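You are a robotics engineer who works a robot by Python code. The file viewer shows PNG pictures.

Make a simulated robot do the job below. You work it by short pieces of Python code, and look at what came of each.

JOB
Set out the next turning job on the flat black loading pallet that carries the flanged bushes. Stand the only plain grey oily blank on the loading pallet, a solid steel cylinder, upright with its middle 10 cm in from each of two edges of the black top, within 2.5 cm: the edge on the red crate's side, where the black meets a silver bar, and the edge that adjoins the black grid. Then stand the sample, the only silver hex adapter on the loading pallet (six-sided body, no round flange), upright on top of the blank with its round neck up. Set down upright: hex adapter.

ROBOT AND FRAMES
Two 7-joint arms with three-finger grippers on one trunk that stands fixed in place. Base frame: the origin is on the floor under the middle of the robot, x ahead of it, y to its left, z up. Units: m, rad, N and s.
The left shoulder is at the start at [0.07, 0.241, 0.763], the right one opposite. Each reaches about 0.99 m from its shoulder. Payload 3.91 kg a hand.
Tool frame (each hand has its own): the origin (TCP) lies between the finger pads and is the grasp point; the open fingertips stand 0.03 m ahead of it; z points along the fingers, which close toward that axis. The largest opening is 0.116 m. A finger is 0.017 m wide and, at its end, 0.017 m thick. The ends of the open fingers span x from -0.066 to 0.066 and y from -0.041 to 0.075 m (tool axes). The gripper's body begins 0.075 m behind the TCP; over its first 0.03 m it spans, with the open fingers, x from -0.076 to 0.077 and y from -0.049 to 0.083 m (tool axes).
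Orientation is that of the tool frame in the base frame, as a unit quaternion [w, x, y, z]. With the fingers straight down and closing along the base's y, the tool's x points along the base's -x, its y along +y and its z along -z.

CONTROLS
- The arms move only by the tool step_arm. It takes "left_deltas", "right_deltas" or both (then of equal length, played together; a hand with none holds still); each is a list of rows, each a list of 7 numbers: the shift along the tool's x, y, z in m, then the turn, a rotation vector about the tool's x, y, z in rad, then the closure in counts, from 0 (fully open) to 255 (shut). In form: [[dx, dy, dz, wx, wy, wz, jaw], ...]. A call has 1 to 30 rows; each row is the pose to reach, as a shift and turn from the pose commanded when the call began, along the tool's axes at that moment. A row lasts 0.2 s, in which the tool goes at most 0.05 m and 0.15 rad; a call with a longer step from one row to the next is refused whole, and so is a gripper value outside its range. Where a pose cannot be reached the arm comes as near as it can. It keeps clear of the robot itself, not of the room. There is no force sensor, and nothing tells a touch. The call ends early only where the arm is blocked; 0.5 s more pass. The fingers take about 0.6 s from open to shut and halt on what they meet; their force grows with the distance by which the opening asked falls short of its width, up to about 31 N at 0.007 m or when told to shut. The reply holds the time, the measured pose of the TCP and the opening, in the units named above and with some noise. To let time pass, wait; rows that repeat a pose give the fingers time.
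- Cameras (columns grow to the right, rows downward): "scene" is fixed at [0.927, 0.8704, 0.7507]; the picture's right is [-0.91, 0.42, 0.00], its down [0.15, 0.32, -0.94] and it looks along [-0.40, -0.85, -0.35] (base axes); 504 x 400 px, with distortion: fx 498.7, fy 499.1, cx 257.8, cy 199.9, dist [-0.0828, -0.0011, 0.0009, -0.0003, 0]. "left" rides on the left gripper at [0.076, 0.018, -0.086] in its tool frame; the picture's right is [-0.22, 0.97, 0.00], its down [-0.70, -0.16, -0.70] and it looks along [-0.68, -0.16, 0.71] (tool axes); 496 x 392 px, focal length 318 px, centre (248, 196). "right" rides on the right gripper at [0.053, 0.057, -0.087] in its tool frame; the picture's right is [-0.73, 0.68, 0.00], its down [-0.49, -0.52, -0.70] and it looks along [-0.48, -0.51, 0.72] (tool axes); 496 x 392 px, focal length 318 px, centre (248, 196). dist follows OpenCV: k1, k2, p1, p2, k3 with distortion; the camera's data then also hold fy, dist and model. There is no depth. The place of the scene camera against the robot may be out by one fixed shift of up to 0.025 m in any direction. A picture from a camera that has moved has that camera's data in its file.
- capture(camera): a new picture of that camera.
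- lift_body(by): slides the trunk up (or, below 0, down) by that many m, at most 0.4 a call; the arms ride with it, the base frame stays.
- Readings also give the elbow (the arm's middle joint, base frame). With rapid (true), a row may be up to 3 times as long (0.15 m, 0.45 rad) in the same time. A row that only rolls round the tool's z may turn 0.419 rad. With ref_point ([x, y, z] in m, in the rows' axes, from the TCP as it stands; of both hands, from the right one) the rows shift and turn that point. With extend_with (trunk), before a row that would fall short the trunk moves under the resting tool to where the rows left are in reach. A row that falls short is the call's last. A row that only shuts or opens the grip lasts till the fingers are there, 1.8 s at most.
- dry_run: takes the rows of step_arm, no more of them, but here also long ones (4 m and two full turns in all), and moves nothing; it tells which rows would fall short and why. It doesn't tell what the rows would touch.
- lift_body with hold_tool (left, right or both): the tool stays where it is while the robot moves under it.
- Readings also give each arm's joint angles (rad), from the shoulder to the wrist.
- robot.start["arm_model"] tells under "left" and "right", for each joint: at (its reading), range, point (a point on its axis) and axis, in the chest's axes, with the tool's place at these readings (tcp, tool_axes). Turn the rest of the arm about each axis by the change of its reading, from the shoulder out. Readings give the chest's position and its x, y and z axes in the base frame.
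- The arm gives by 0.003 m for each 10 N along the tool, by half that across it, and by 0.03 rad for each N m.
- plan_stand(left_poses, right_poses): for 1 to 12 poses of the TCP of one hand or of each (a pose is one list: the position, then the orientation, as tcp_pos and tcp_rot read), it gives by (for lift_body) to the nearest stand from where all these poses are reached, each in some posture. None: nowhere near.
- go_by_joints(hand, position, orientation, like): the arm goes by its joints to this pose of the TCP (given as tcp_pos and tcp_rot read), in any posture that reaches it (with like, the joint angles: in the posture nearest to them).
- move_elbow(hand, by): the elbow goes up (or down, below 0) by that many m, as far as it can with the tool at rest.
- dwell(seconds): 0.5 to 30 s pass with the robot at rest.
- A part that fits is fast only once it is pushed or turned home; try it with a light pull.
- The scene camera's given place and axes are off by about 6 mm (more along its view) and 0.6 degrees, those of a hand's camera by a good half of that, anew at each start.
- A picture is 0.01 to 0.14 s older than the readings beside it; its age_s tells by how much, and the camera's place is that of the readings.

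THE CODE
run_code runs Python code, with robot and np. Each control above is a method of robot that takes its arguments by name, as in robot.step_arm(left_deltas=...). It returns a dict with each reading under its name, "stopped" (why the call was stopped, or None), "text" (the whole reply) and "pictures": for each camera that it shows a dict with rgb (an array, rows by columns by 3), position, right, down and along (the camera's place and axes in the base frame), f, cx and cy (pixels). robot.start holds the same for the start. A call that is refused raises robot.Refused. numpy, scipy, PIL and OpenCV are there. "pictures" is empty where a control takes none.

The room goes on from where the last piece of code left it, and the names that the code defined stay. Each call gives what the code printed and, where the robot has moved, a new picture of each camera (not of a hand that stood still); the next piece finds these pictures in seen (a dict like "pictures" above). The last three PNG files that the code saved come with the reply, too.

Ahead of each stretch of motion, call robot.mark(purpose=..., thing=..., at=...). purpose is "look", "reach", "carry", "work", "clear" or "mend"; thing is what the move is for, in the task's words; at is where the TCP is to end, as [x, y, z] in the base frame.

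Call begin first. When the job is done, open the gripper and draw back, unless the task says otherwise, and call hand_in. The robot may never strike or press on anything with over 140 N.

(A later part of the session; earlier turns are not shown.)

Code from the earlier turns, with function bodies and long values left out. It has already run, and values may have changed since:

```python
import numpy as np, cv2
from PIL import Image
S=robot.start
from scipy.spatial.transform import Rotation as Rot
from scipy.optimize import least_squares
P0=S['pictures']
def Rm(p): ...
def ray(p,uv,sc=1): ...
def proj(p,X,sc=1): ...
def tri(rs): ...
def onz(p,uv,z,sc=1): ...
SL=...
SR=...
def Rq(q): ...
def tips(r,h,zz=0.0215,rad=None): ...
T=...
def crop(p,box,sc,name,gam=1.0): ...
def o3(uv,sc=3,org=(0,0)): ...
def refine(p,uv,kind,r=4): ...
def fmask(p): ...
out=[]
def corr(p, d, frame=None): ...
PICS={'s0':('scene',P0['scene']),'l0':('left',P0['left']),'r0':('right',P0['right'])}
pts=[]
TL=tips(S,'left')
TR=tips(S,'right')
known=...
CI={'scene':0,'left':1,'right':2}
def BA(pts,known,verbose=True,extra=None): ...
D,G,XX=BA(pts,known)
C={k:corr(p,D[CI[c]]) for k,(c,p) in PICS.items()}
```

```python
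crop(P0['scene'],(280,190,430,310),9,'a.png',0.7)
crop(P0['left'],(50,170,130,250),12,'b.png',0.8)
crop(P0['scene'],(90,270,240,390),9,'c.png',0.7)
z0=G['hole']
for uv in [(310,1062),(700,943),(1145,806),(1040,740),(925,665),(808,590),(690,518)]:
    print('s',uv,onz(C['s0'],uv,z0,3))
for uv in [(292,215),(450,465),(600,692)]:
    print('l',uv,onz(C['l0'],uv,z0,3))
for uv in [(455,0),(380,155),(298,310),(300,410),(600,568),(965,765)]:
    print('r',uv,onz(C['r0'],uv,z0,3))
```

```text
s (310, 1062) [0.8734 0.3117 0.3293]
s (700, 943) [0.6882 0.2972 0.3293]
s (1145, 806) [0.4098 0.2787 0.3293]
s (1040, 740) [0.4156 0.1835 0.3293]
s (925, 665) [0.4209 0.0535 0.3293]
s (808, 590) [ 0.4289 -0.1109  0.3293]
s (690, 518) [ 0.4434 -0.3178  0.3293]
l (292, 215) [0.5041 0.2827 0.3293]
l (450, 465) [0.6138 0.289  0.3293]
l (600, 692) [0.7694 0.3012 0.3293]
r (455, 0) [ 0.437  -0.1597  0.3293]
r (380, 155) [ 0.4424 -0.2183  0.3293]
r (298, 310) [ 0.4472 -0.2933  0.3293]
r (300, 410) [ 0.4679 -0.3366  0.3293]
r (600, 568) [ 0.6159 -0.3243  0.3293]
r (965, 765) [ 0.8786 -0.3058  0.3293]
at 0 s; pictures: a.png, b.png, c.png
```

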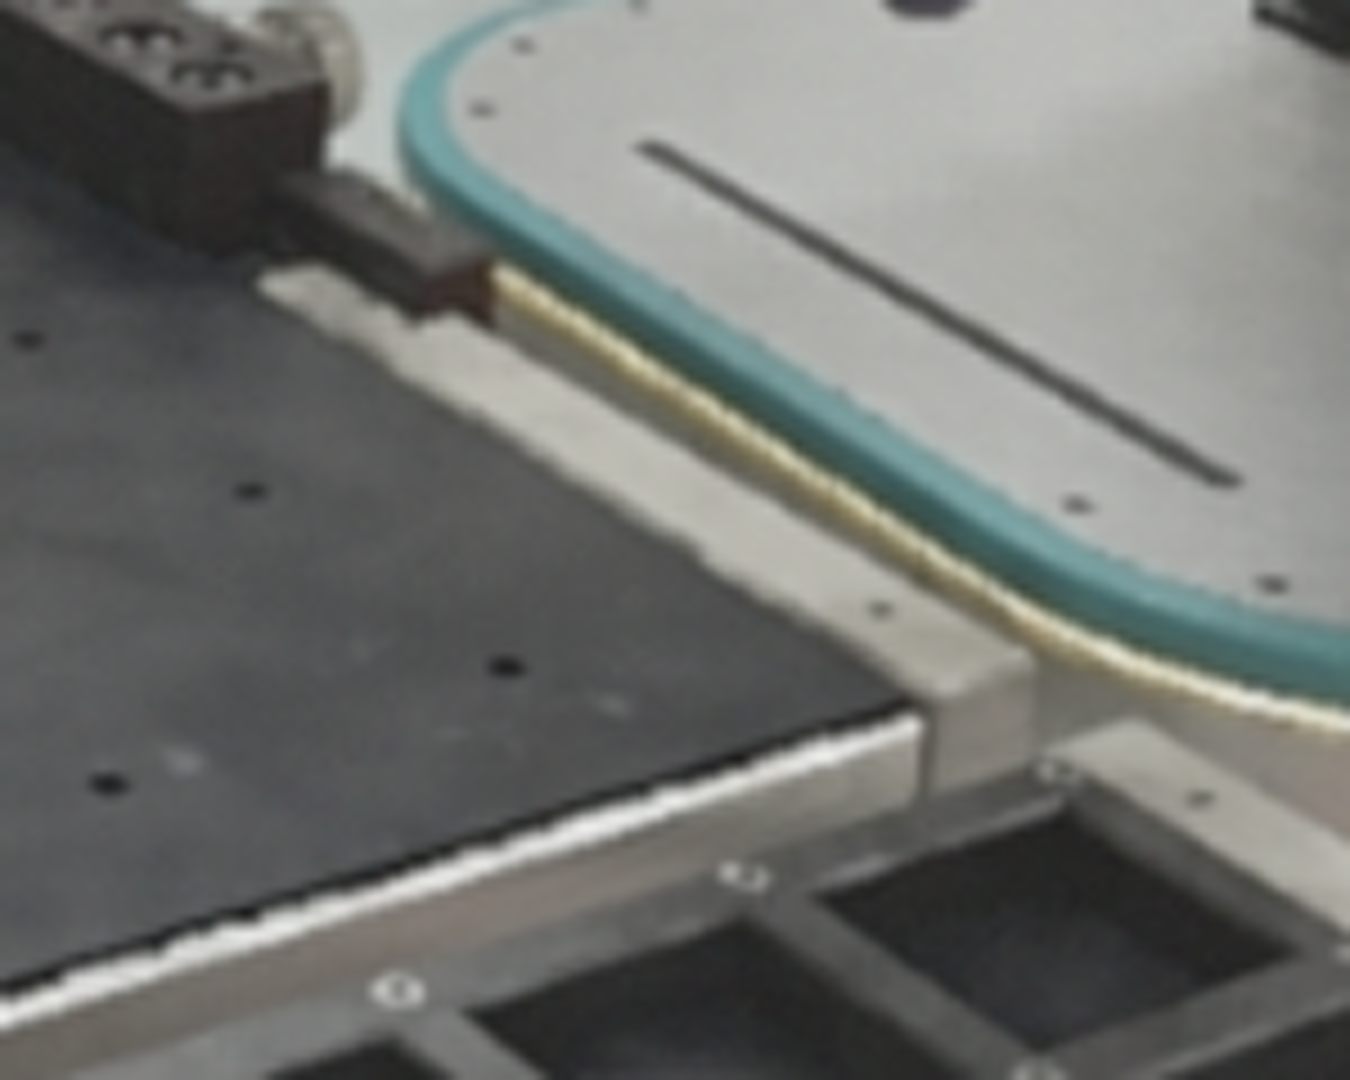

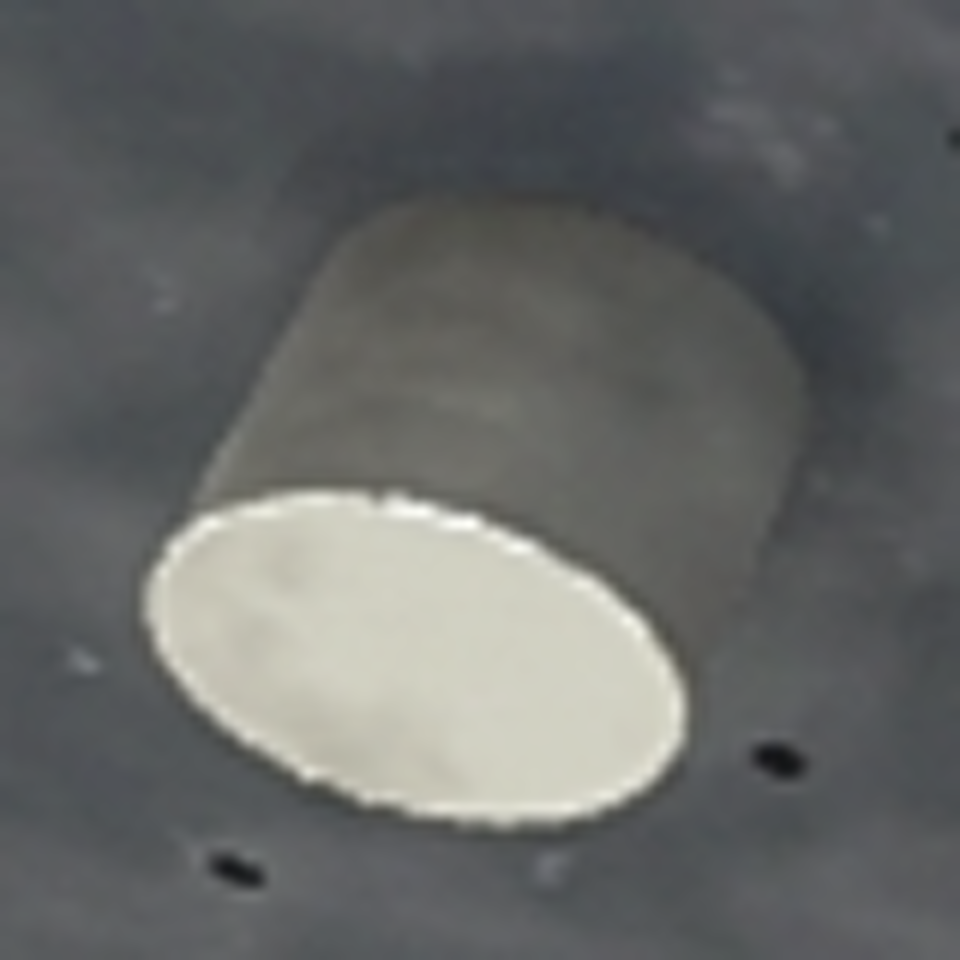

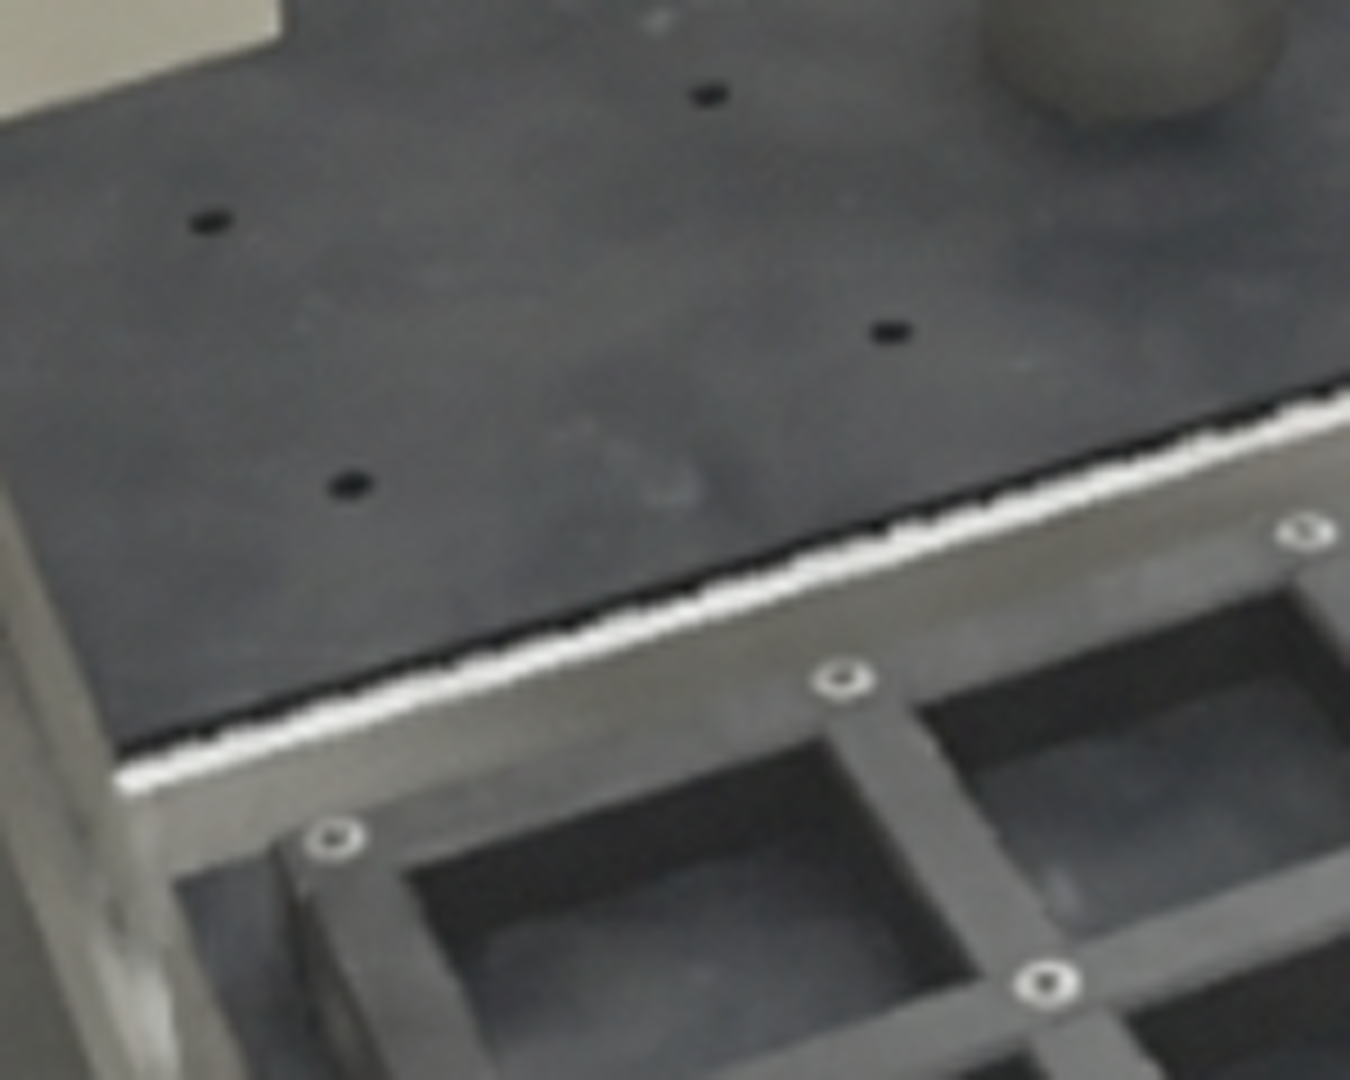

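```python
cs=C['s0']
corner=onz(cs,o3((912,698),9,(280,190)),z0); far=onz(cs,o3((115,748),9,(90,270)),z0); side=onz(cs,o3((258,287),9,(280,190)),z0)
print(corner,far,side,np.degrees(np.arctan2(*(far-corner)[1::-1])),np.degrees(np.arctan2(*(side-corner)[1::-1])))
yaw=np.radians(4.2); ex=np.array([np.cos(yaw),np.sin(yaw),0]); ey=np.array([-np.sin(yaw),np.cos(yaw),0])
target=corner+0.1*ex-0.1*ey; print('target',target)
# blank
def circ(c,r,z,n=180):
    a=np.linspace(0,2*np.pi,n,endpoint=False); return np.c_[c[0]+r*np.cos(a),c[1]+r*np.sin(a),np.full(n,z)]
topL=[o3(u,12,(50,170)) for u in [(143,600),(200,515),(320,490),(450,508),(580,565),(665,650),(688,715),(650,790),(510,826),(370,802),(240,742),(170,675)]]
botL=[o3(u,12,(50,170)) for u in [(380,208),(470,193),(570,205),(680,252),(770,322),(802,380)]]
topS=[o3(u,10,(180,190)) for u in [(175,598),(230,540),(360,511),(480,535),(528,585),(480,645),(350,673),(230,652)]]
botS=[o3(u,10,(180,190)) for u in [(220,895),(280,930),(350,940),(440,925),(500,890)]]
def rb(x):
    r=[]
    for c,U,z in [(C['l0'],topL,z0+x[3]),(C['l0'],botL,z0),(cs,topS,z0+x[3]),(cs,botS,z0)]:
        for u in U: r.append(np.linalg.norm(onz(c,u,z)[:2]-x[:2])-x[2])
    return np.array(r)*1000
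s=least_squares(rb,[.67,.18,.027,.047]); blank=s.x; print('blank',blank,np.round(s.fun,1))
# hex
ob={'bf':o3((650,558),10,(180,190)),'tf':o3((652,385),10,(180,190)),'bl':o3((510,515),10,(180,190)),'br':o3((812,520),10,(180,190)),'tl':o3((507,345),10,(180,190)),'tr':o3((822,350),10,(180,190)),'nc':o3((668,228),10,(180,190)),'nl':o3((550,235),10,(180,190)),'nr':o3((788,235),10,(180,190))}
def hexp(x,k,z): return np.array([x[0]+x[2]*np.cos(x[3]+k*np.pi/3),x[1]+x[2]*np.sin(x[3]+k*np.pi/3),z0+z])
def rh(x):
    m={'bf':hexp(x,0,0),'tf':hexp(x,0,x[4]),'bl':hexp(x,-1,0),'br':hexp(x,1,0),'tl':hexp(x,-1,x[4]),'tr':hexp(x,1,x[4]),'nc':np.array([x[0],x[1],z0+x[5]])}
    return np.concatenate([proj(cs,m[k])[0]-ob[k] for k in m])
s=least_squares(rh,[.57,.04,.033,1.1,.035,.055]); hx=s.x; print('hex',hx,np.degrees(hx[3]),np.round(s.fun,1))
print('neck dia',np.linalg.norm(onz(cs,ob['nl'],z0+hx[5])-onz(cs,ob['nr'],z0+hx[5])))
for uv in [(751,574),(627,600),(489,627)]: print(onz(cs,uv,G['bush'],3))
print('block',[onz(cs,uv,z0,3) for uv in [(812,598),(905,655)]])
print('mass',np.pi*blank[2]**2*blank[3]*7850)
```

```text
[0.4078 0.2749 0.3293] [0.8739 0.3093 0.3293] [0.4208 0.0542 0.3293] 4.218524442497451 -86.62282708039993
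target [0.5148 0.1825 0.3293]
blank [0.6711 0.1798 0.0281 0.0474] [-0.3 -0.   0.3  0.7  1.   0.5  0.7  1.   0.8  0.2  0.2 -0.1 -0.5 -1.1 -1.3 -1.7 -0.7 -0.3 -0.3 -0.3  1.3  0.5  0.7  1.1  0.6 -0.6 -2.3 -0.3  0.8
  0.3 -0.7]
hex [0.5671 0.0716 0.0333 1.0702 0.0348 0.0519] 61.3198951182014 [ 0.4 -0.1  0.1 -0.  -0.1 -0.2  0.3  0.3 -0.1 -0.2 -0.6  0.2 -0.   0. ]
neck dia 0.04427609905788523
[ 0.5058 -0.0476  0.3749]
[ 0.603  -0.0357  0.3749]
[ 0.7007 -0.027   0.3749]
block [array([ 0.4339, -0.094 ,  0.3293]), array([0.4247, 0.0326, 0.3293])]
mass 0.9217094829025952
at 0 s; pictures: none, as the robot has not moved
```

```python
print('housing corner',tri([ray(cs,(362,822),3),ray(C['l0'],(650,958),3)]))
print('housing other',[onz(C['r0'],uv,z,3) for uv in [(1080,985),(1487,785)] for z in (0.45,0.5)])
print([onz(C['l0'],uv,z,3) for uv in [(0,1078),(550,975),(900,1170)] for z in (0.45,0.5)])
Rd=np.diag([-1.,1,-1])
cmd={'left':(np.array(S['left_tcp_pos']),Rq(S['left_tcp_rot']))}
def jaw(w): return float(np.clip(255*(1-w/0.116),0,255))
def mkrows(h,ps,js,Rs=None):
    p0,R0=cmd[h]; rows=[]
    for i,(p,j) in enumerate(zip(ps,js)):
        R=Rd if Rs is None else Rs[i]
        rows.append([*map(float,R0.T@(np.array(p)-p0)),*map(float,Rot.from_matrix(R0.T@R).as_rotvec()),float(j)])
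    return rows
hover=np.array([blank[0],blank[1],z0+0.115])
way=[hover,[blank[0],blank[1],z0+.035],[blank[0],blank[1],z0+.07],[*target[:2],z0+.07],[*target[:2],z0+.035],[*target[:2],z0+.11],[*hx[:2],z0+.11],[*hx[:2],z0+.035],[*hx[:2],z0+.11],[*target[:2],z0+.11],[*target[:2],z0+.083],[*target[:2],z0+.2]]
print(robot.dry_run(left_deltas=mkrows('left',way,[0]*len(way)))['text'])
```

```text
housing corner (array([0.841 , 0.3164, 0.4415]), [np.float64(0.0011106996515784335), np.float64(0.0011106996515785842)])
housing other [array([ 0.9363, -0.2979,  0.45  ]), array([ 0.8263, -0.2401,  0.5   ]), array([ 0.8944, -0.0781,  0.45  ]), array([ 0.7939, -0.0702,  0.5   ])]
[array([ 0.9003, -0.1082,  0.45  ]), array([0.7746, 0.0371, 0.5   ]), array([0.8329, 0.2681, 0.45  ]), array([0.7243, 0.3179, 0.5   ]), array([1.2059, 0.3973, 0.45  ]), array([1.0027, 0.4144, 0.5   ])]
every row is in reach
at 0 s; pictures: scene
```

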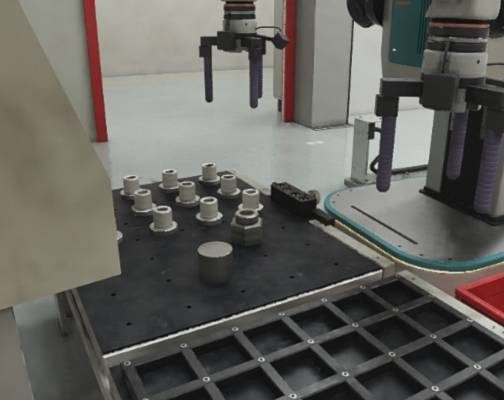

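```python
from math import comb
def bez(Ps,n,prof='cos'):
    Ps=np.array(Ps,float); m=len(Ps)-1; t=np.linspace(0,1,400)
    B=sum(comb(m,i)*((1-t)**(m-i)*t**i)[:,None]*Ps[i] for i in range(m+1))
    L=np.r_[0,np.cumsum(np.linalg.norm(np.diff(B,axis=0),axis=1))]
    u=np.arange(1,n+1)/n; s=(3*u**2-2*u**3)*L[-1]
    return [np.array([np.interp(x,L,B[:,k]) for k in range(3)]) for x in s]
def go(h,ps,js,Rs=None):
    if np.isscalar(js): js=[js]*len(ps)
    r=robot.step_arm(**{h+'_deltas':mkrows(h,ps,js,Rs)})
    cmd[h]=(np.array(ps[-1],float),Rd if Rs is None else Rs[-1])
    print('stopped',r['stopped'],'t',r['time_s'],'cmd',cmd[h][0],'pos',r[h+'_tcp_pos'],r[h+'_tcp_rot'],'w',r[h+'_width'],'chest',r['chest position'])
    return r
robot.mark(purpose='reach',thing='plain grey oily blank',at=[float(blank[0]),float(blank[1]),float(z0+.035)])
p0=cmd['left'][0]
ps=bez([p0,[hover[0]-0.01,hover[1]+0.014,0.54],hover],12)
r1=go('left',ps,np.linspace(0,jaw(0.092),13)[1:])
print(r1['text'])
```

```text
stopped None t 3.5 cmd [0.6711 0.1798 0.4443] pos [0.6692, 0.1801, 0.445] [0.001, 0.0, 1.0, -0.002] w 0.0921 chest [0.0036, 0.0003, 0.7624]
time_s: 3.5
left_tcp_pos: [0.6692, 0.1801, 0.445]
left_tcp_rot: [0.001, 0.0, 1.0, -0.002]
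left_width: 0.0921
left_joint angles: [2.189, -0.124, 0.014, 1.477, 0.312, -0.817, 0.25]
left_elbow: [0.3873, 0.198, 0.9496]
right_tcp_pos: [0.5036, -0.1014, 0.5835]
right_tcp_rot: [-0.001, 0.0, 1.0, -0.001]
right_width: 0.1157
right_joint angles: [2.731, -0.073, 0.321, 2.033, 0.113, -0.812, 0.609]
right_elbow: [0.2459, -0.2028, 1.09]
left joints allow a turn about the tool's z of: [4.189, -1.396]
trunk travel left (down, up): [-0.3, 0.54]
chest position: [0.0036, 0.0003, 0.7624]
chest axes: [[1.0, 0.0, -0.0042], [0.0, 1.0, -0.0002], [0.0042, 0.0002, 1.0]]
at 4 s; pictures: scene, left
```

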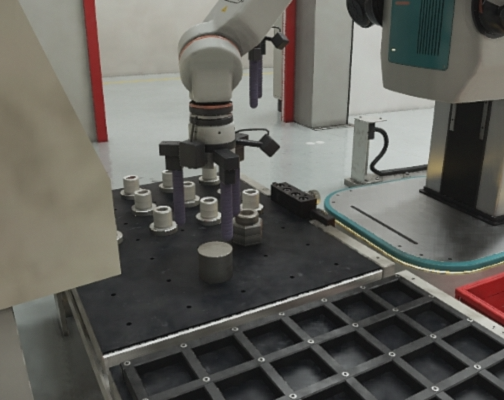

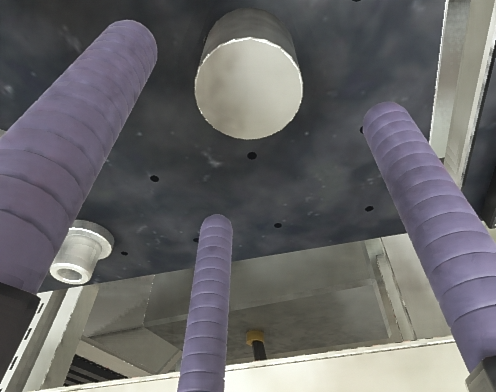

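```python
PICS['l1']=('left',seen['left']); PICS['s1']=('scene',seen['scene'])
c1=corr(seen['left'],D[1])
for n in XX:
    if n.startswith('hole'): print(n,proj(c1,XX[n]))
def overlay(c,curves,name,sc=3,box=None,gam=.8):
    im=(255*(c['rgb']/255.)**gam).astype(np.uint8)
    im=cv2.resize(im,None,fx=sc,fy=sc,interpolation=cv2.INTER_CUBIC)
    for cu in curves:
        for u in proj(c,cu,sc):
            if np.all(np.abs(u)<1e5): cv2.circle(im,(int(round(u[0])),int(round(u[1]))),1,(255,0,0),-1)
    if box: im=im[box[1]*sc:box[3]*sc,box[0]*sc:box[2]*sc]
    Image.fromarray(im).save(name)
overlay(c1,[circ(blank,blank[2],z0+blank[3],60),circ(blank,blank[2],z0,60),np.array([XX[n] for n in XX if n.startswith('hole')])],'a.png')
```

```text
hole0 [[ 342.0433 -284.3679]]
hole1 [[357.2013  -7.0006]]
hole2 [[365.1385 127.52  ]]
hole3 [[369.3799 206.8788]]
hole4 [[252.9214 154.0972]]
hole5 [[278.805  223.8048]]
hole6 [[156.4581 177.0699]]
at 4 s; pictures: a.png
```

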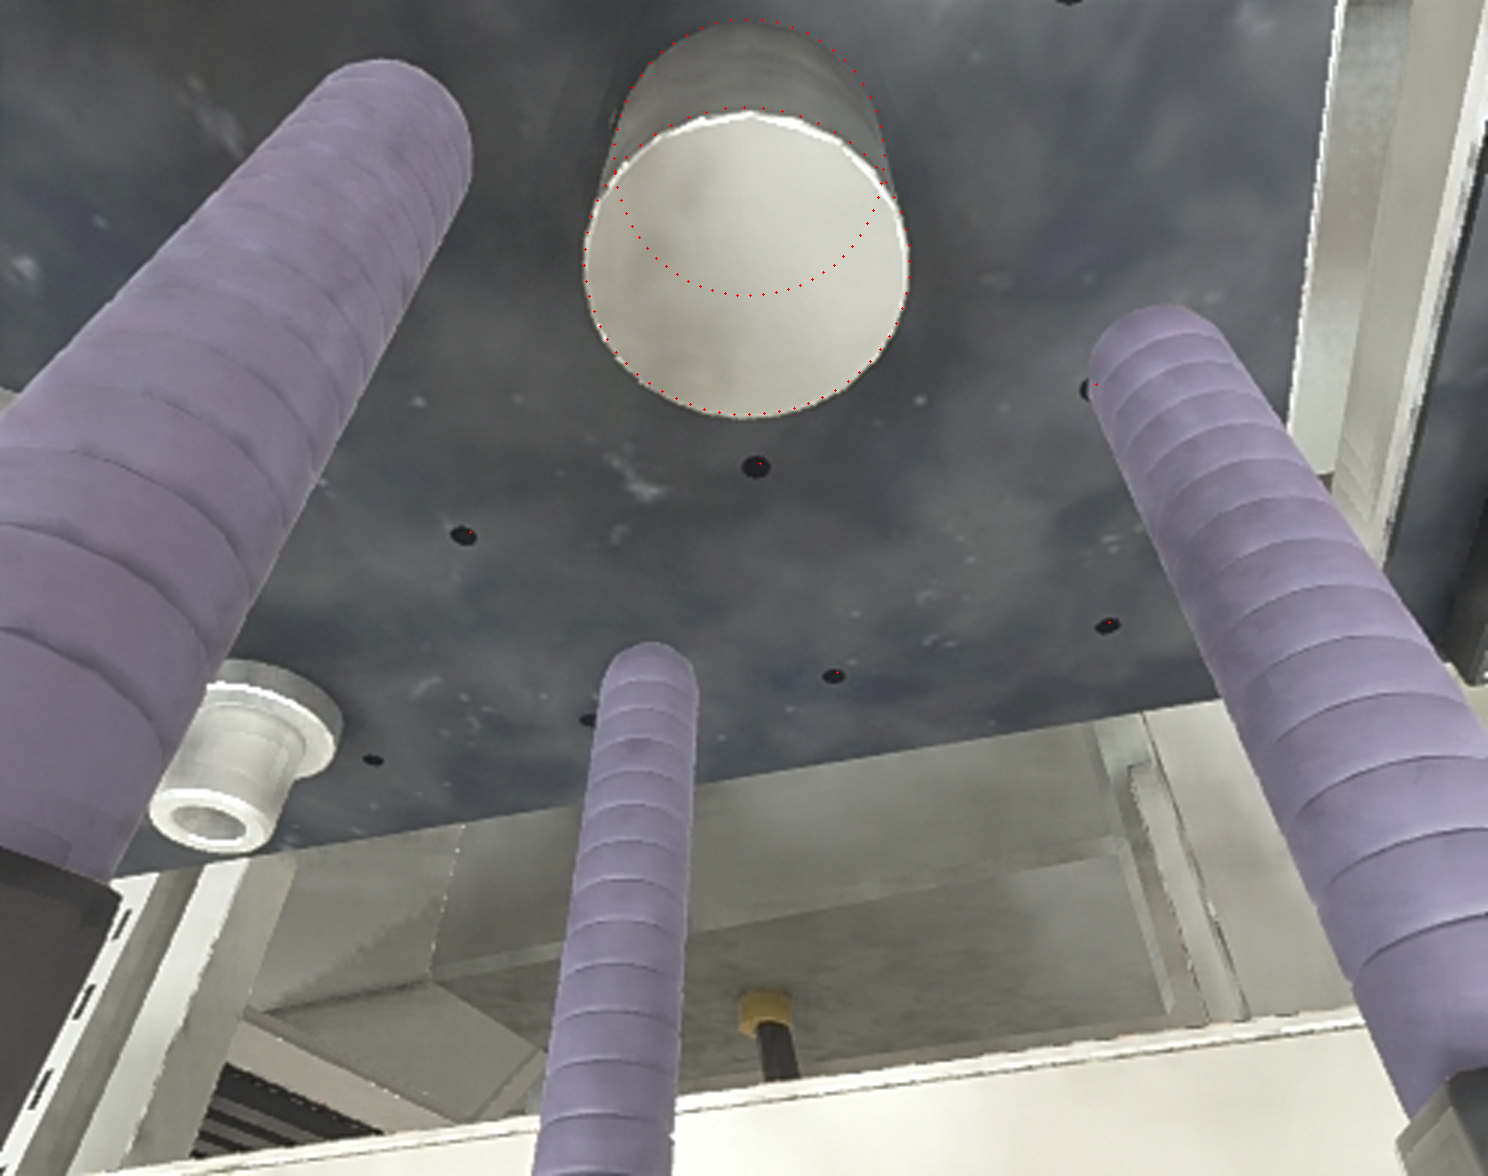

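```python
for n,uv in [('hole3',(1107,625)),('hole4',(756,467)),('hole5',(833,676)),('hole6',(463,536))]:
    for p in pts:
        if p[0]==n: p[2]['l1']=refine(seen['left'],o3(uv),'dark',6)
pts=[p for p in pts if p[0]!='blanktop']
D,G,XX=BA(pts,known,verbose=False); print(D,G)
C={k:corr(p,D[CI[c]]) for k,(c,p) in PICS.items()}; cs=C['s0']; z0=G['hole']
g=cv2.cvtColor(seen['left']['rgb'],cv2.COLOR_RGB2GRAY)
m=(cv2.resize(g,None,fx=3,fy=3,interpolation=cv2.INTER_CUBIC)>140).astype(np.uint8)
n_,lab=cv2.connectedComponents(m); cc=cv2.findContours((lab==lab[270,750]).astype(np.uint8),cv2.RETR_EXTERNAL,cv2.CHAIN_APPROX_NONE)[0][0][::30,0]
topL1=[o3(u) for u in cc]
def rb(x):
    r=[]
    for c,U,z,w in [(C['l0'],topL,z0+x[3],1),(C['l0'],botL,z0,.7),(cs,topS,z0+x[3],.7),(cs,botS,z0,.5),(C['l1'],topL1,z0+x[3],1.5)]:
        for u in U: r.append(w*(np.linalg.norm(onz(c,u,z)[:2]-x[:2])-x[2]))
    return np.array(r)*1000
s=least_squares(rb,blank); blank=s.x; print('blank',blank,np.round(s.fun,1))
s=least_squares(rh,hx); hx=s.x; print('hex',hx,np.degrees(hx[3]))
corner=onz(cs,o3((912,698),9,(280,190)),z0); target=corner+0.1*ex-0.1*ey; print(corner,target)
print('edge from l1',[ (onz(C['l1'],uv,z0,3)-target)@ey for uv in [(1338,5),(1312,220),(1288,420)]])
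```

```text
[[ 0.0081  0.0079  0.0195 -0.004   0.0007 -0.0005]
 [-0.0001 -0.0021  0.0023 -0.0088 -0.0078 -0.004 ]
 [ 0.0003  0.0008  0.0003  0.0002 -0.0004  0.006 ]] {'bolt': np.float64(0.34724965594370366), 'bush': np.float64(0.37539138418723655), 'hole': np.float64(0.3288236194902756)}
blank [0.6687 0.1828 0.0258 0.0503] [  3.5   3.4   3.    2.6   2.1   1.    1.    1.5   2.4   2.8   3.6   3.6   1.1  -0.8  -2.1  -3.1  -2.1  -1.1   3.7   2.1   0.9  -1.   -0.3   1.8
   3.5   3.7   0.8   0.4  -0.   -1.1  -1.7   1.1   1.4   2.2   3.4   3.8   4.5   5.7   6.4   6.2   6.6   7.6   4.9   1.4   5.4   6.6   2.9  -1.
  -4.1  -6.7 -12.3 -12.2  -9.2 -14.2 -15.  -14.5 -10.   -2.5   4.    5.3   4.7   4.2   3.4   2.4   1.5  -0.2  -1.2  -1.8  -2.2  -2.6  -2.6  -2.6
  -2.   -1.3  -1.   -0.2   1. ]
hex [0.5667 0.07   0.0333 1.0679 0.0349 0.0519] 61.187947252437354
[0.4078 0.2742 0.3288] [0.5148 0.1817 0.3288]
edge from l1 [np.float64(0.09892215873358058), np.float64(0.09859038518017348), np.float64(0.09821243830382477)]
at 4 s; pictures: none, as the robot has not moved
```

```python
topL1=[o3(u) for u in [(750,111),(800,118),(845,143),(885,185),(905,235),(908,280),(893,333),(860,375),(810,406),(750,418),(690,409),(635,378),(598,325),(585,265),(597,208),(628,158),(680,123)]]
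s=least_squares(rb,blank); blank=s.x; print('blank',blank,np.round(s.fun,1))
```

```text
blank [0.6706 0.1791 0.0281 0.0479] [ 0.3  0.5  0.7  0.9  0.9  0.1  0.2  0.5  0.7  0.4  0.7  0.5 -0.1 -0.9 -1.3 -1.8 -1.2 -0.9  0.1  0.1  1.   0.1  0.2  0.6  0.4 -0.3 -1.1 -0.4  0.
 -0.3 -0.8  0.1  0.5  0.1  0.1 -0.1 -0.   0.2 -0.  -0.1 -0.2 -0.   0.1 -0.7 -0.8 -0.8 -0.1  0.1]
at 4 s; pictures: none, as the robot has not moved
```

```python
gB=np.array([blank[0]+0.001,blank[1],z0+0.036])
ps=bez([cmd['left'][0],gB],6)
r2=go('left',ps+[gB],[jaw(0.092),jaw(0.088),jaw(0.084),jaw(0.08),jaw(0.076),jaw(0.072),255])
```

```text
stopped stopped in row 5 (left hand): the arm was blocked; the commanded pose is now the measured one t 4.8 cmd [0.6716 0.1791 0.3648] pos [0.6674, 0.1784, 0.4066] [-0.003, 0.0, 1.0, -0.003] w 0.0802 chest [0.0036, 0.0003, 0.7624]
at 5 s; pictures: scene, left
```

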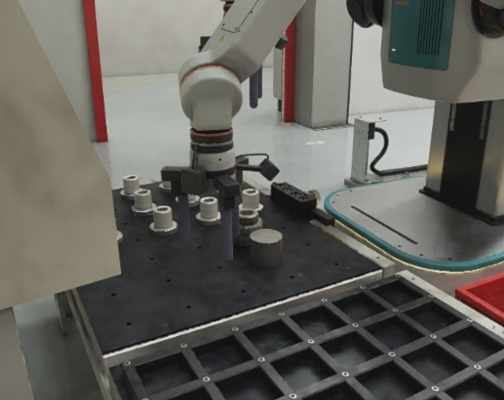

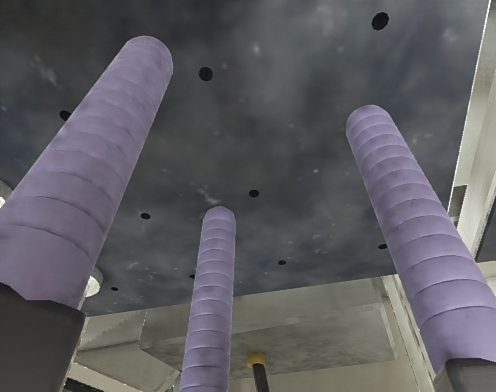

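```python
print(r2['text'])
PICS['l2']=('left',seen['left']); PICS['s2']=('scene',seen['scene'])
C={k:corr(p,D[CI[c]]) for k,(c,p) in PICS.items()}
for r,k in [(r1,'l1'),(r2,'l2')]:
    print(k,proj(C[k],tips(r,'left')),proj(PICS[k][1],tips(r,'left')))
overlay(C['s2'],[tips(r2,'left'),circ(blank,blank[2],z0+blank[3],30),circ(blank,blank[2],z0,30),circ(hx,0.022,z0+hx[5],20)],'a.png',sc=8,box=(140,140,310,300),gam=.7)
overlay(C['s1'],[tips(r1,'left'),circ(blank,blank[2],z0+blank[3],30),circ(blank,blank[2],z0,30)],'b.png',sc=8,box=(140,140,310,300),gam=.7)
overlay(C['l2'],[tips(r2,'left'),circ(blank,blank[2],z0+blank[3],60),circ(blank,blank[2],z0,60)],'c.png')
```

```text
time_s: 4.8
left_tcp_pos: [0.6674, 0.1784, 0.4066]
left_tcp_rot: [-0.003, 0.0, 1.0, -0.003]
left_width: 0.0802
left_joint angles: [2.107, -0.127, 0.009, 1.443, 0.3, -0.771, 0.239]
left_elbow: [0.4023, 0.1921, 0.9226]
right_tcp_pos: [0.5035, -0.1014, 0.5834]
right_tcp_rot: [-0.001, 0.0, 1.0, -0.001]
right_width: 0.1157
right_joint angles: [2.731, -0.075, 0.321, 2.033, 0.113, -0.812, 0.609]
right_elbow: [0.2459, -0.2028, 1.09]
left joints allow a turn about the tool's z of: [4.189, -1.571]
trunk travel left (down, up): [-0.3, 0.54]
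chest position: [0.0036, 0.0003, 0.7624]
chest axes: [[1.0, 0.0, -0.0042], [0.0, 1.0, -0.0002], [0.0042, 0.0002, 1.0]]
stopped in row 5 (left hand): the arm was blocked; the commanded pose is now the measured one
l1 [[386.7105 119.9392]
 [132.687   43.6902]
 [217.7203 226.3897]] [[380.517  118.642 ]
 [132.0814  44.0904]
 [215.6032 225.0267]]
l2 [[372.8387 123.2599]
 [146.9612  56.7924]
 [220.2752 221.0395]] [[367.0219 121.8814]
 [146.0579  56.8699]
 [218.1227 219.5678]]
at 5 s; pictures: a.png, b.png, c.png
```

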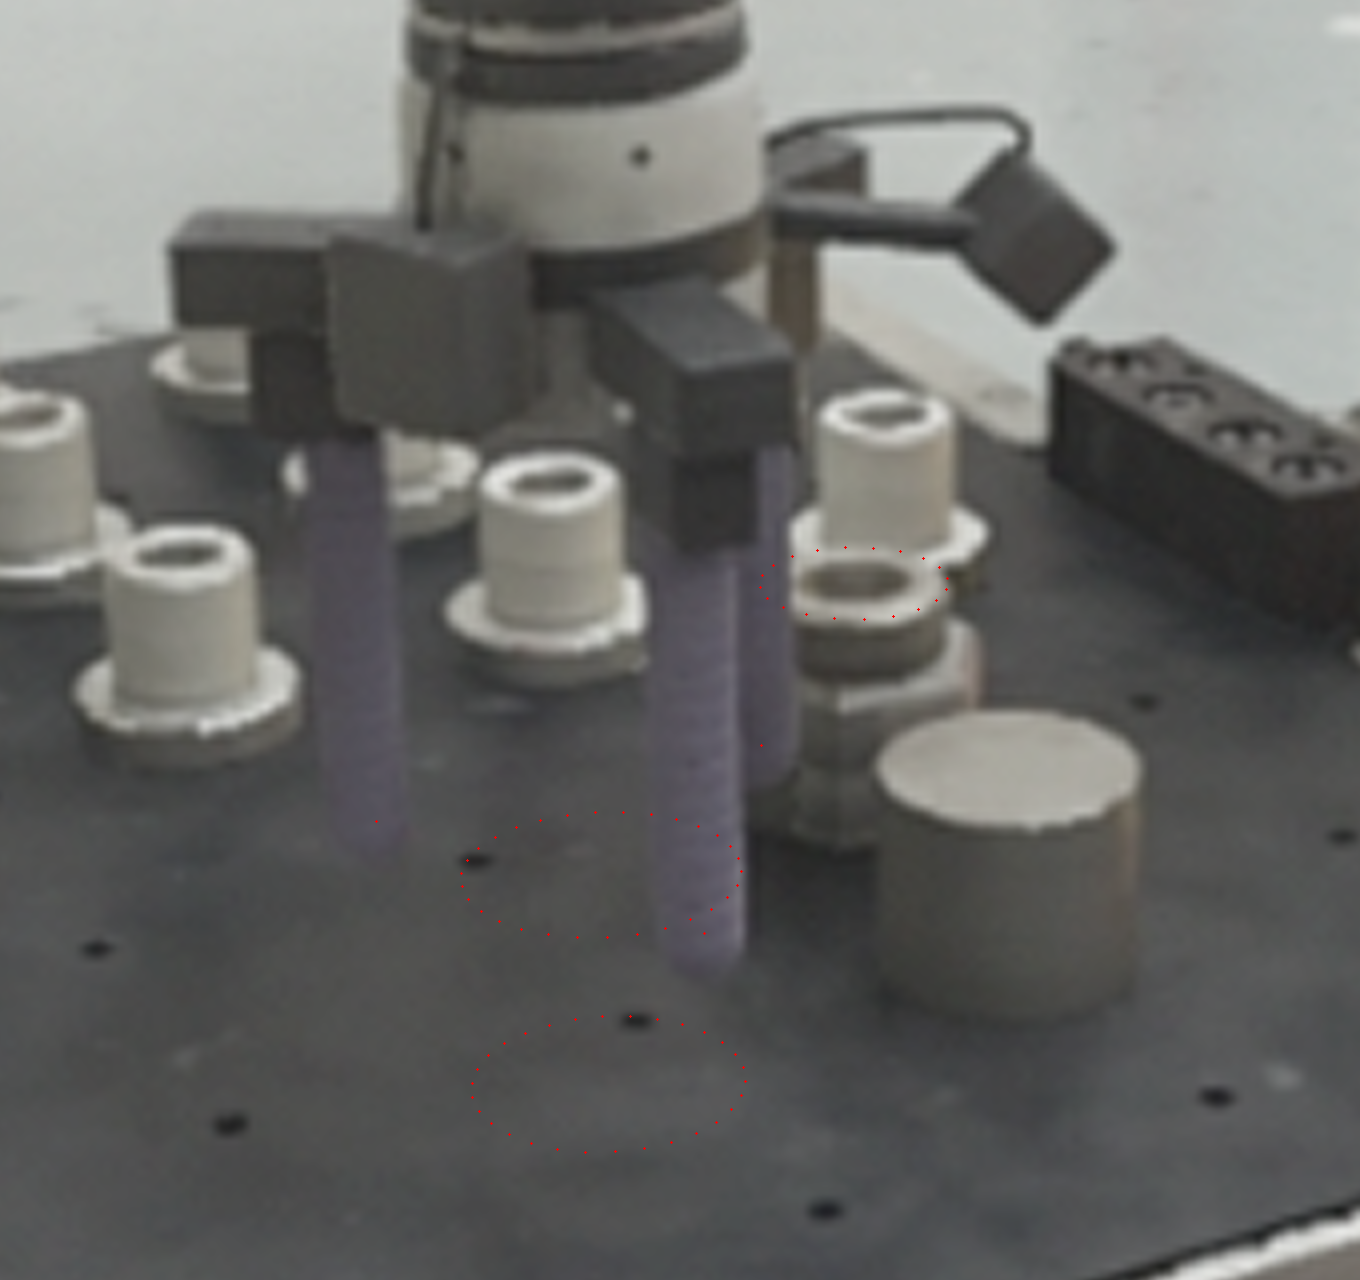

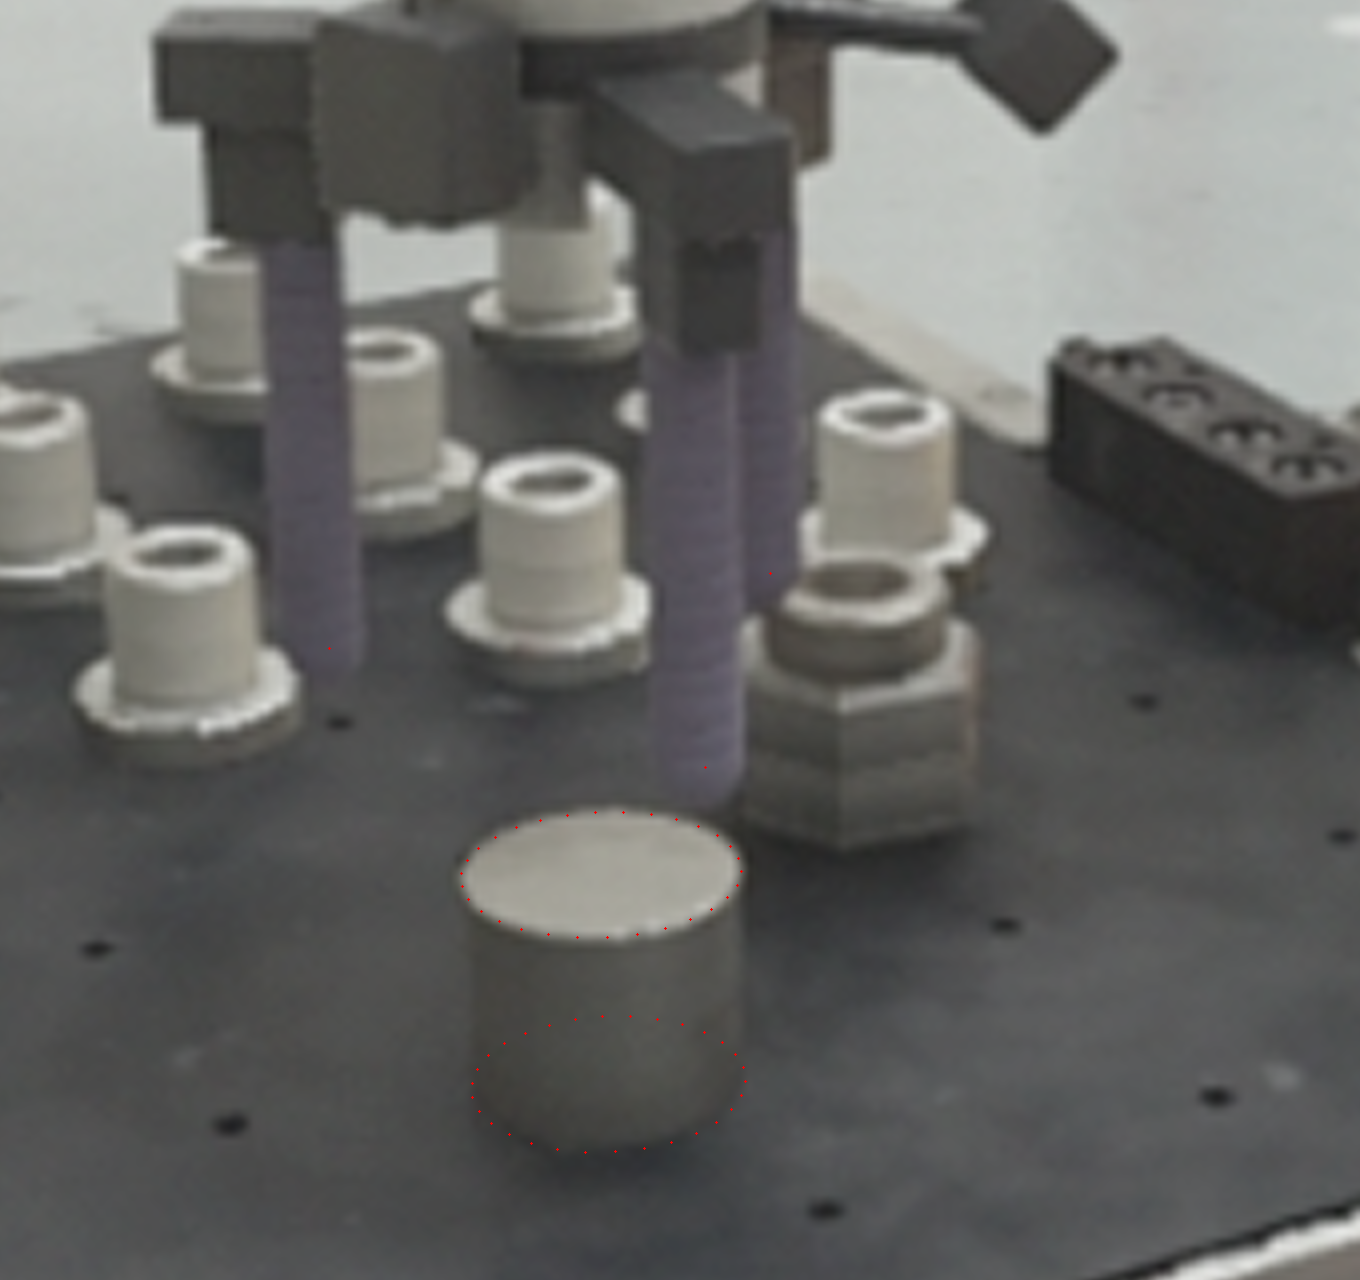

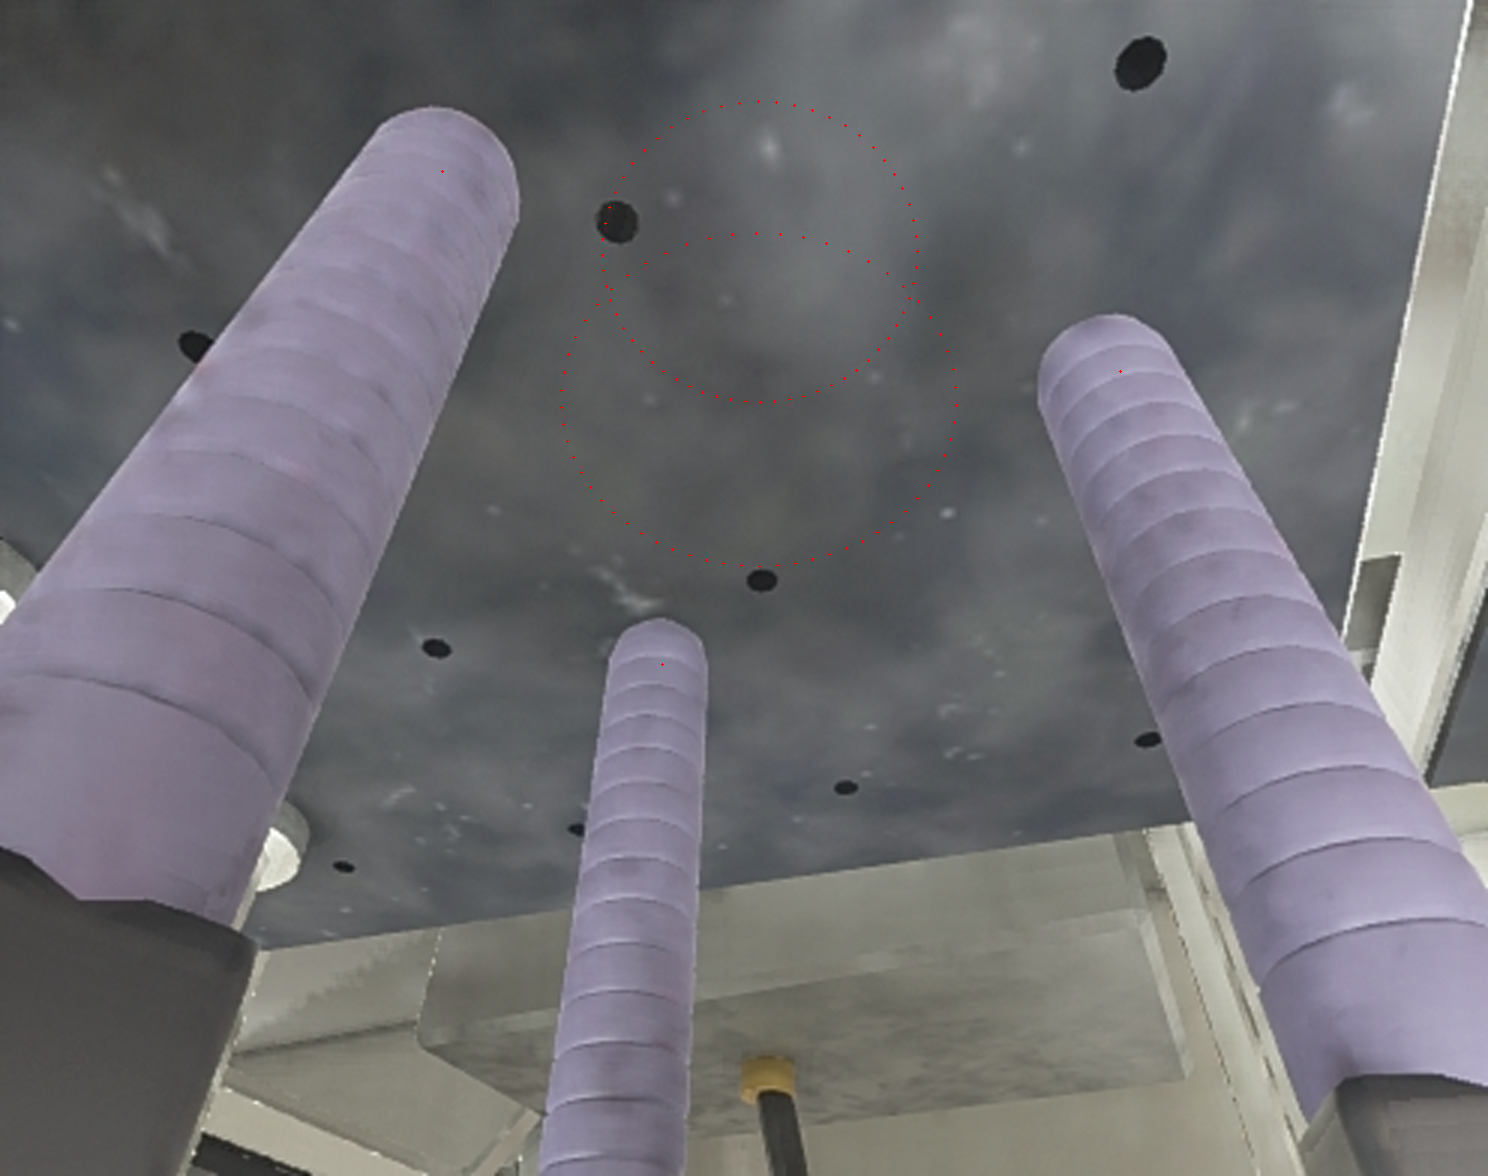

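```python
rc=robot.capture(camera='scene'); sc_=corr(rc['pictures']['scene'],D[0]); print(rc['time_s'],rc['left_tcp_pos'],rc['left_width'])
d=np.abs(cv2.GaussianBlur(sc_['rgb'].astype(float),(3,3),0)-cv2.GaussianBlur(C['s2']['rgb'].astype(float),(3,3),0)).max(2); print('diff to last',d.max())
d0=np.abs(cv2.GaussianBlur(sc_['rgb'].astype(float),(3,3),0)-cv2.GaussianBlur(cs['rgb'].astype(float),(3,3),0)).max(2)
Image.fromarray(cv2.resize(np.clip(d0*5,0,255).astype(np.uint8),None,fx=2,fy=2)).save('b.png')
T=[o3(u,8,(140,140)) for u in [(877,768),(920,728),(1010,710),(1100,728),(1141,768),(1100,812),(1010,827),(920,812)]]
Bt=[o3(u,8,(140,140)) for u in [(900,990),(950,1013),(1010,1022),(1070,1015),(1120,990)]]
def rb2(x):
    r=[np.linalg.norm(onz(sc_,u,z0+blank[3])[:2]-x[:2])-blank[2] for u in T]+[.5*(np.linalg.norm(onz(sc_,u,z0)[:2]-x[:2])-blank[2]) for u in Bt]
    return np.array(r)*1000
s=least_squares(rb2,[.56,.16]); b2=s.x; print(b2,np.round(s.fun,1),'moved',b2-blank[:2],'to hex',np.linalg.norm(b2-hx[:2]),'to target',b2-target[:2])
overlay(sc_,[circ(b2,blank[2],z0+blank[3],40),circ(b2,blank[2],z0,40),circ(hx,0.022,z0+hx[5],20)],'a.png',sc=10,box=(210,190,310,290),gam=.7)
```

```text
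Traceback (most recent call last):
  File "code15", line 2, in <module>
    rc=robot.capture(camera='scene'); sc_=corr(rc['pictures']['scene'],D[0]); print(rc['time_s'],rc['left_tcp_pos'],rc['left_width'])
                                                                                    ~~^^^^^^^^^^
KeyError: 'time_s'
at 5 s; pictures: none, as the robot has not moved
```

```python
print(rc.keys(),rc['text'])
d=np.abs(cv2.GaussianBlur(sc_['rgb'].astype(float),(3,3),0)-cv2.GaussianBlur(C['s2']['rgb'].astype(float),(3,3),0)).max(2); print('diff to last',d.max())
d0=np.abs(cv2.GaussianBlur(sc_['rgb'].astype(float),(3,3),0)-cv2.GaussianBlur(cs['rgb'].astype(float),(3,3),0)).max(2)
Image.fromarray(cv2.resize(np.clip(d0*5,0,255).astype(np.uint8),None,fx=2,fy=2)).save('b.png')
T=[o3(u,8,(140,140)) for u in [(877,768),(920,728),(1010,710),(1100,728),(1141,768),(1100,812),(1010,827),(920,812)]]
Bt=[o3(u,8,(140,140)) for u in [(900,990),(950,1013),(1010,1022),(1070,1015),(1120,990)]]
def rb2(x):
    r=[np.linalg.norm(onz(sc_,u,z0+blank[3])[:2]-x[:2])-blank[2] for u in T]+[.5*(np.linalg.norm(onz(sc_,u,z0)[:2]-x[:2])-blank[2]) for u in Bt]
    return np.array(r)*1000
s=least_squares(rb2,[.56,.16]); b2=s.x; print(b2,np.round(s.fun,1),'moved',b2-blank[:2],'to hex',np.linalg.norm(b2-hx[:2]),'to target',b2-target[:2])
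overlay(sc_,[circ(b2,blank[2],z0+blank[3],40),circ(b2,blank[2],z0,40),circ(hx,0.022,z0+hx[5],20)],'a.png',sc=10,box=(210,190,310,290),gam=.7)
```

```text
dict_keys(['stopped', 'text', 'taken', 'pictures']) taken
diff to last 2.625
[0.5742 0.1686] [ 0.1 -0.7  1.  -0.2 -0.2  0.9  1.4  1.3 -1.2 -1.8 -1.6 -1.4 -1. ] moved [-0.0964 -0.0105] to hex 0.09892330545280342 to target [ 0.0594 -0.0131]
at 5 s; pictures: b.png, a.png
```

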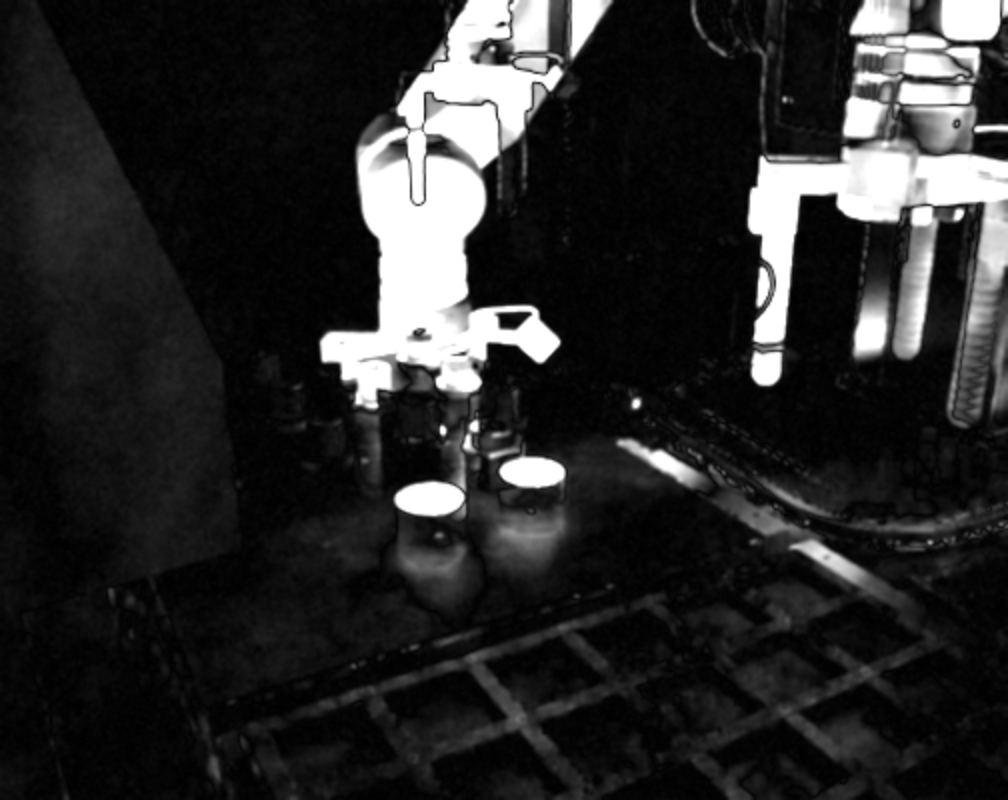

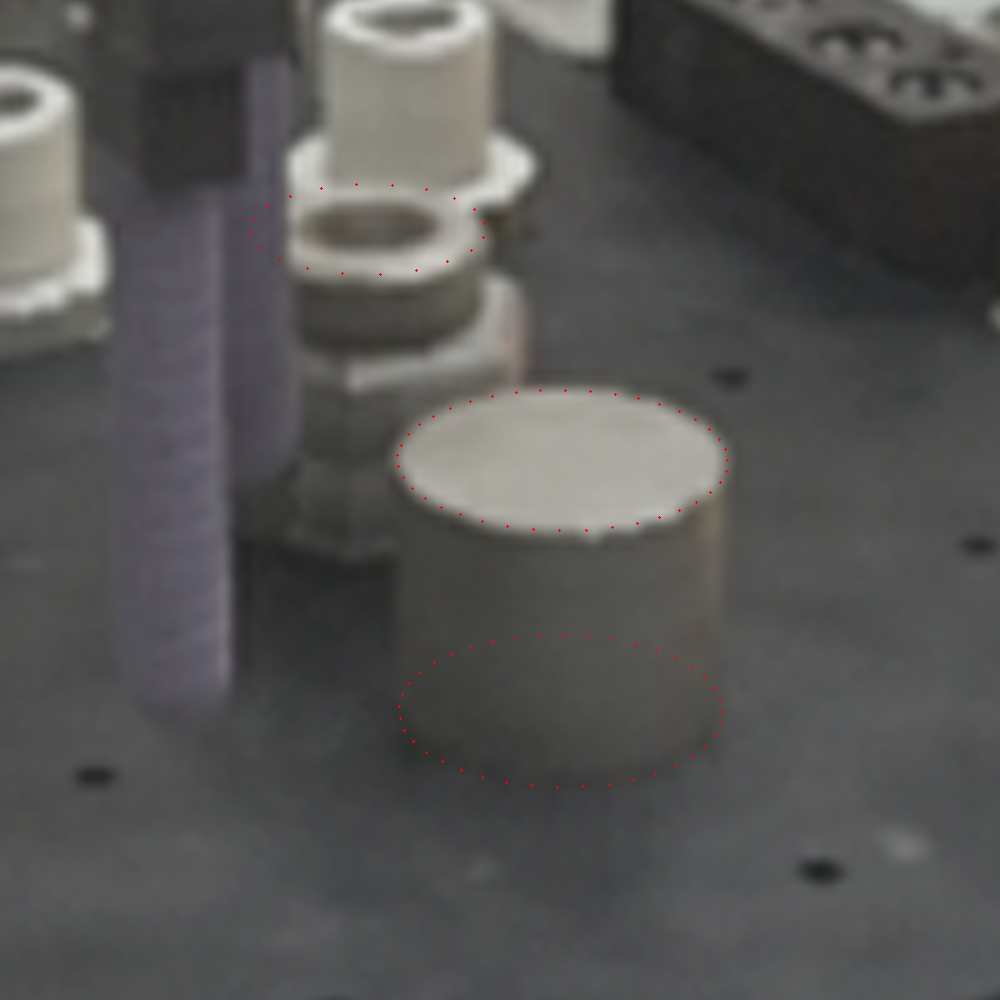

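```python
cmd['left']=(np.array(r2['left_tcp_pos']),Rq(r2['left_tcp_rot']))
robot.mark(purpose='mend',thing='plain grey oily blank',at=[float(b2[0]),float(b2[1]),float(z0+.036)])
p0=cmd['left'][0]; hov=np.array([b2[0],b2[1],z0+0.112])
ps=bez([p0,p0+[0,0,0.045],[p0[0]-0.03,p0[1],z0+0.118],hov],8)
print(np.array(ps))
r3=go('left',ps,[jaw(w) for w in [.080,.080,.086,.094,.102,.108,.110,.110]])
```

```text
[[0.6673 0.1784 0.4117]
 [0.665  0.1784 0.4248]
 [0.6536 0.1778 0.4394]
 [0.6327 0.1761 0.4444]
 [0.6112 0.1738 0.4441]
 [0.5924 0.1713 0.4426]
 [0.5792 0.1694 0.4413]
 [0.5742 0.1686 0.4408]]
stopped None t 7.3 cmd [0.5742 0.1686 0.4408] pos [0.575, 0.1696, 0.441] [0.002, 0.0, 1.0, 0.001] w 0.1097 chest [0.0034, 0.0003, 0.7624]
at 7 s; pictures: scene, left
```

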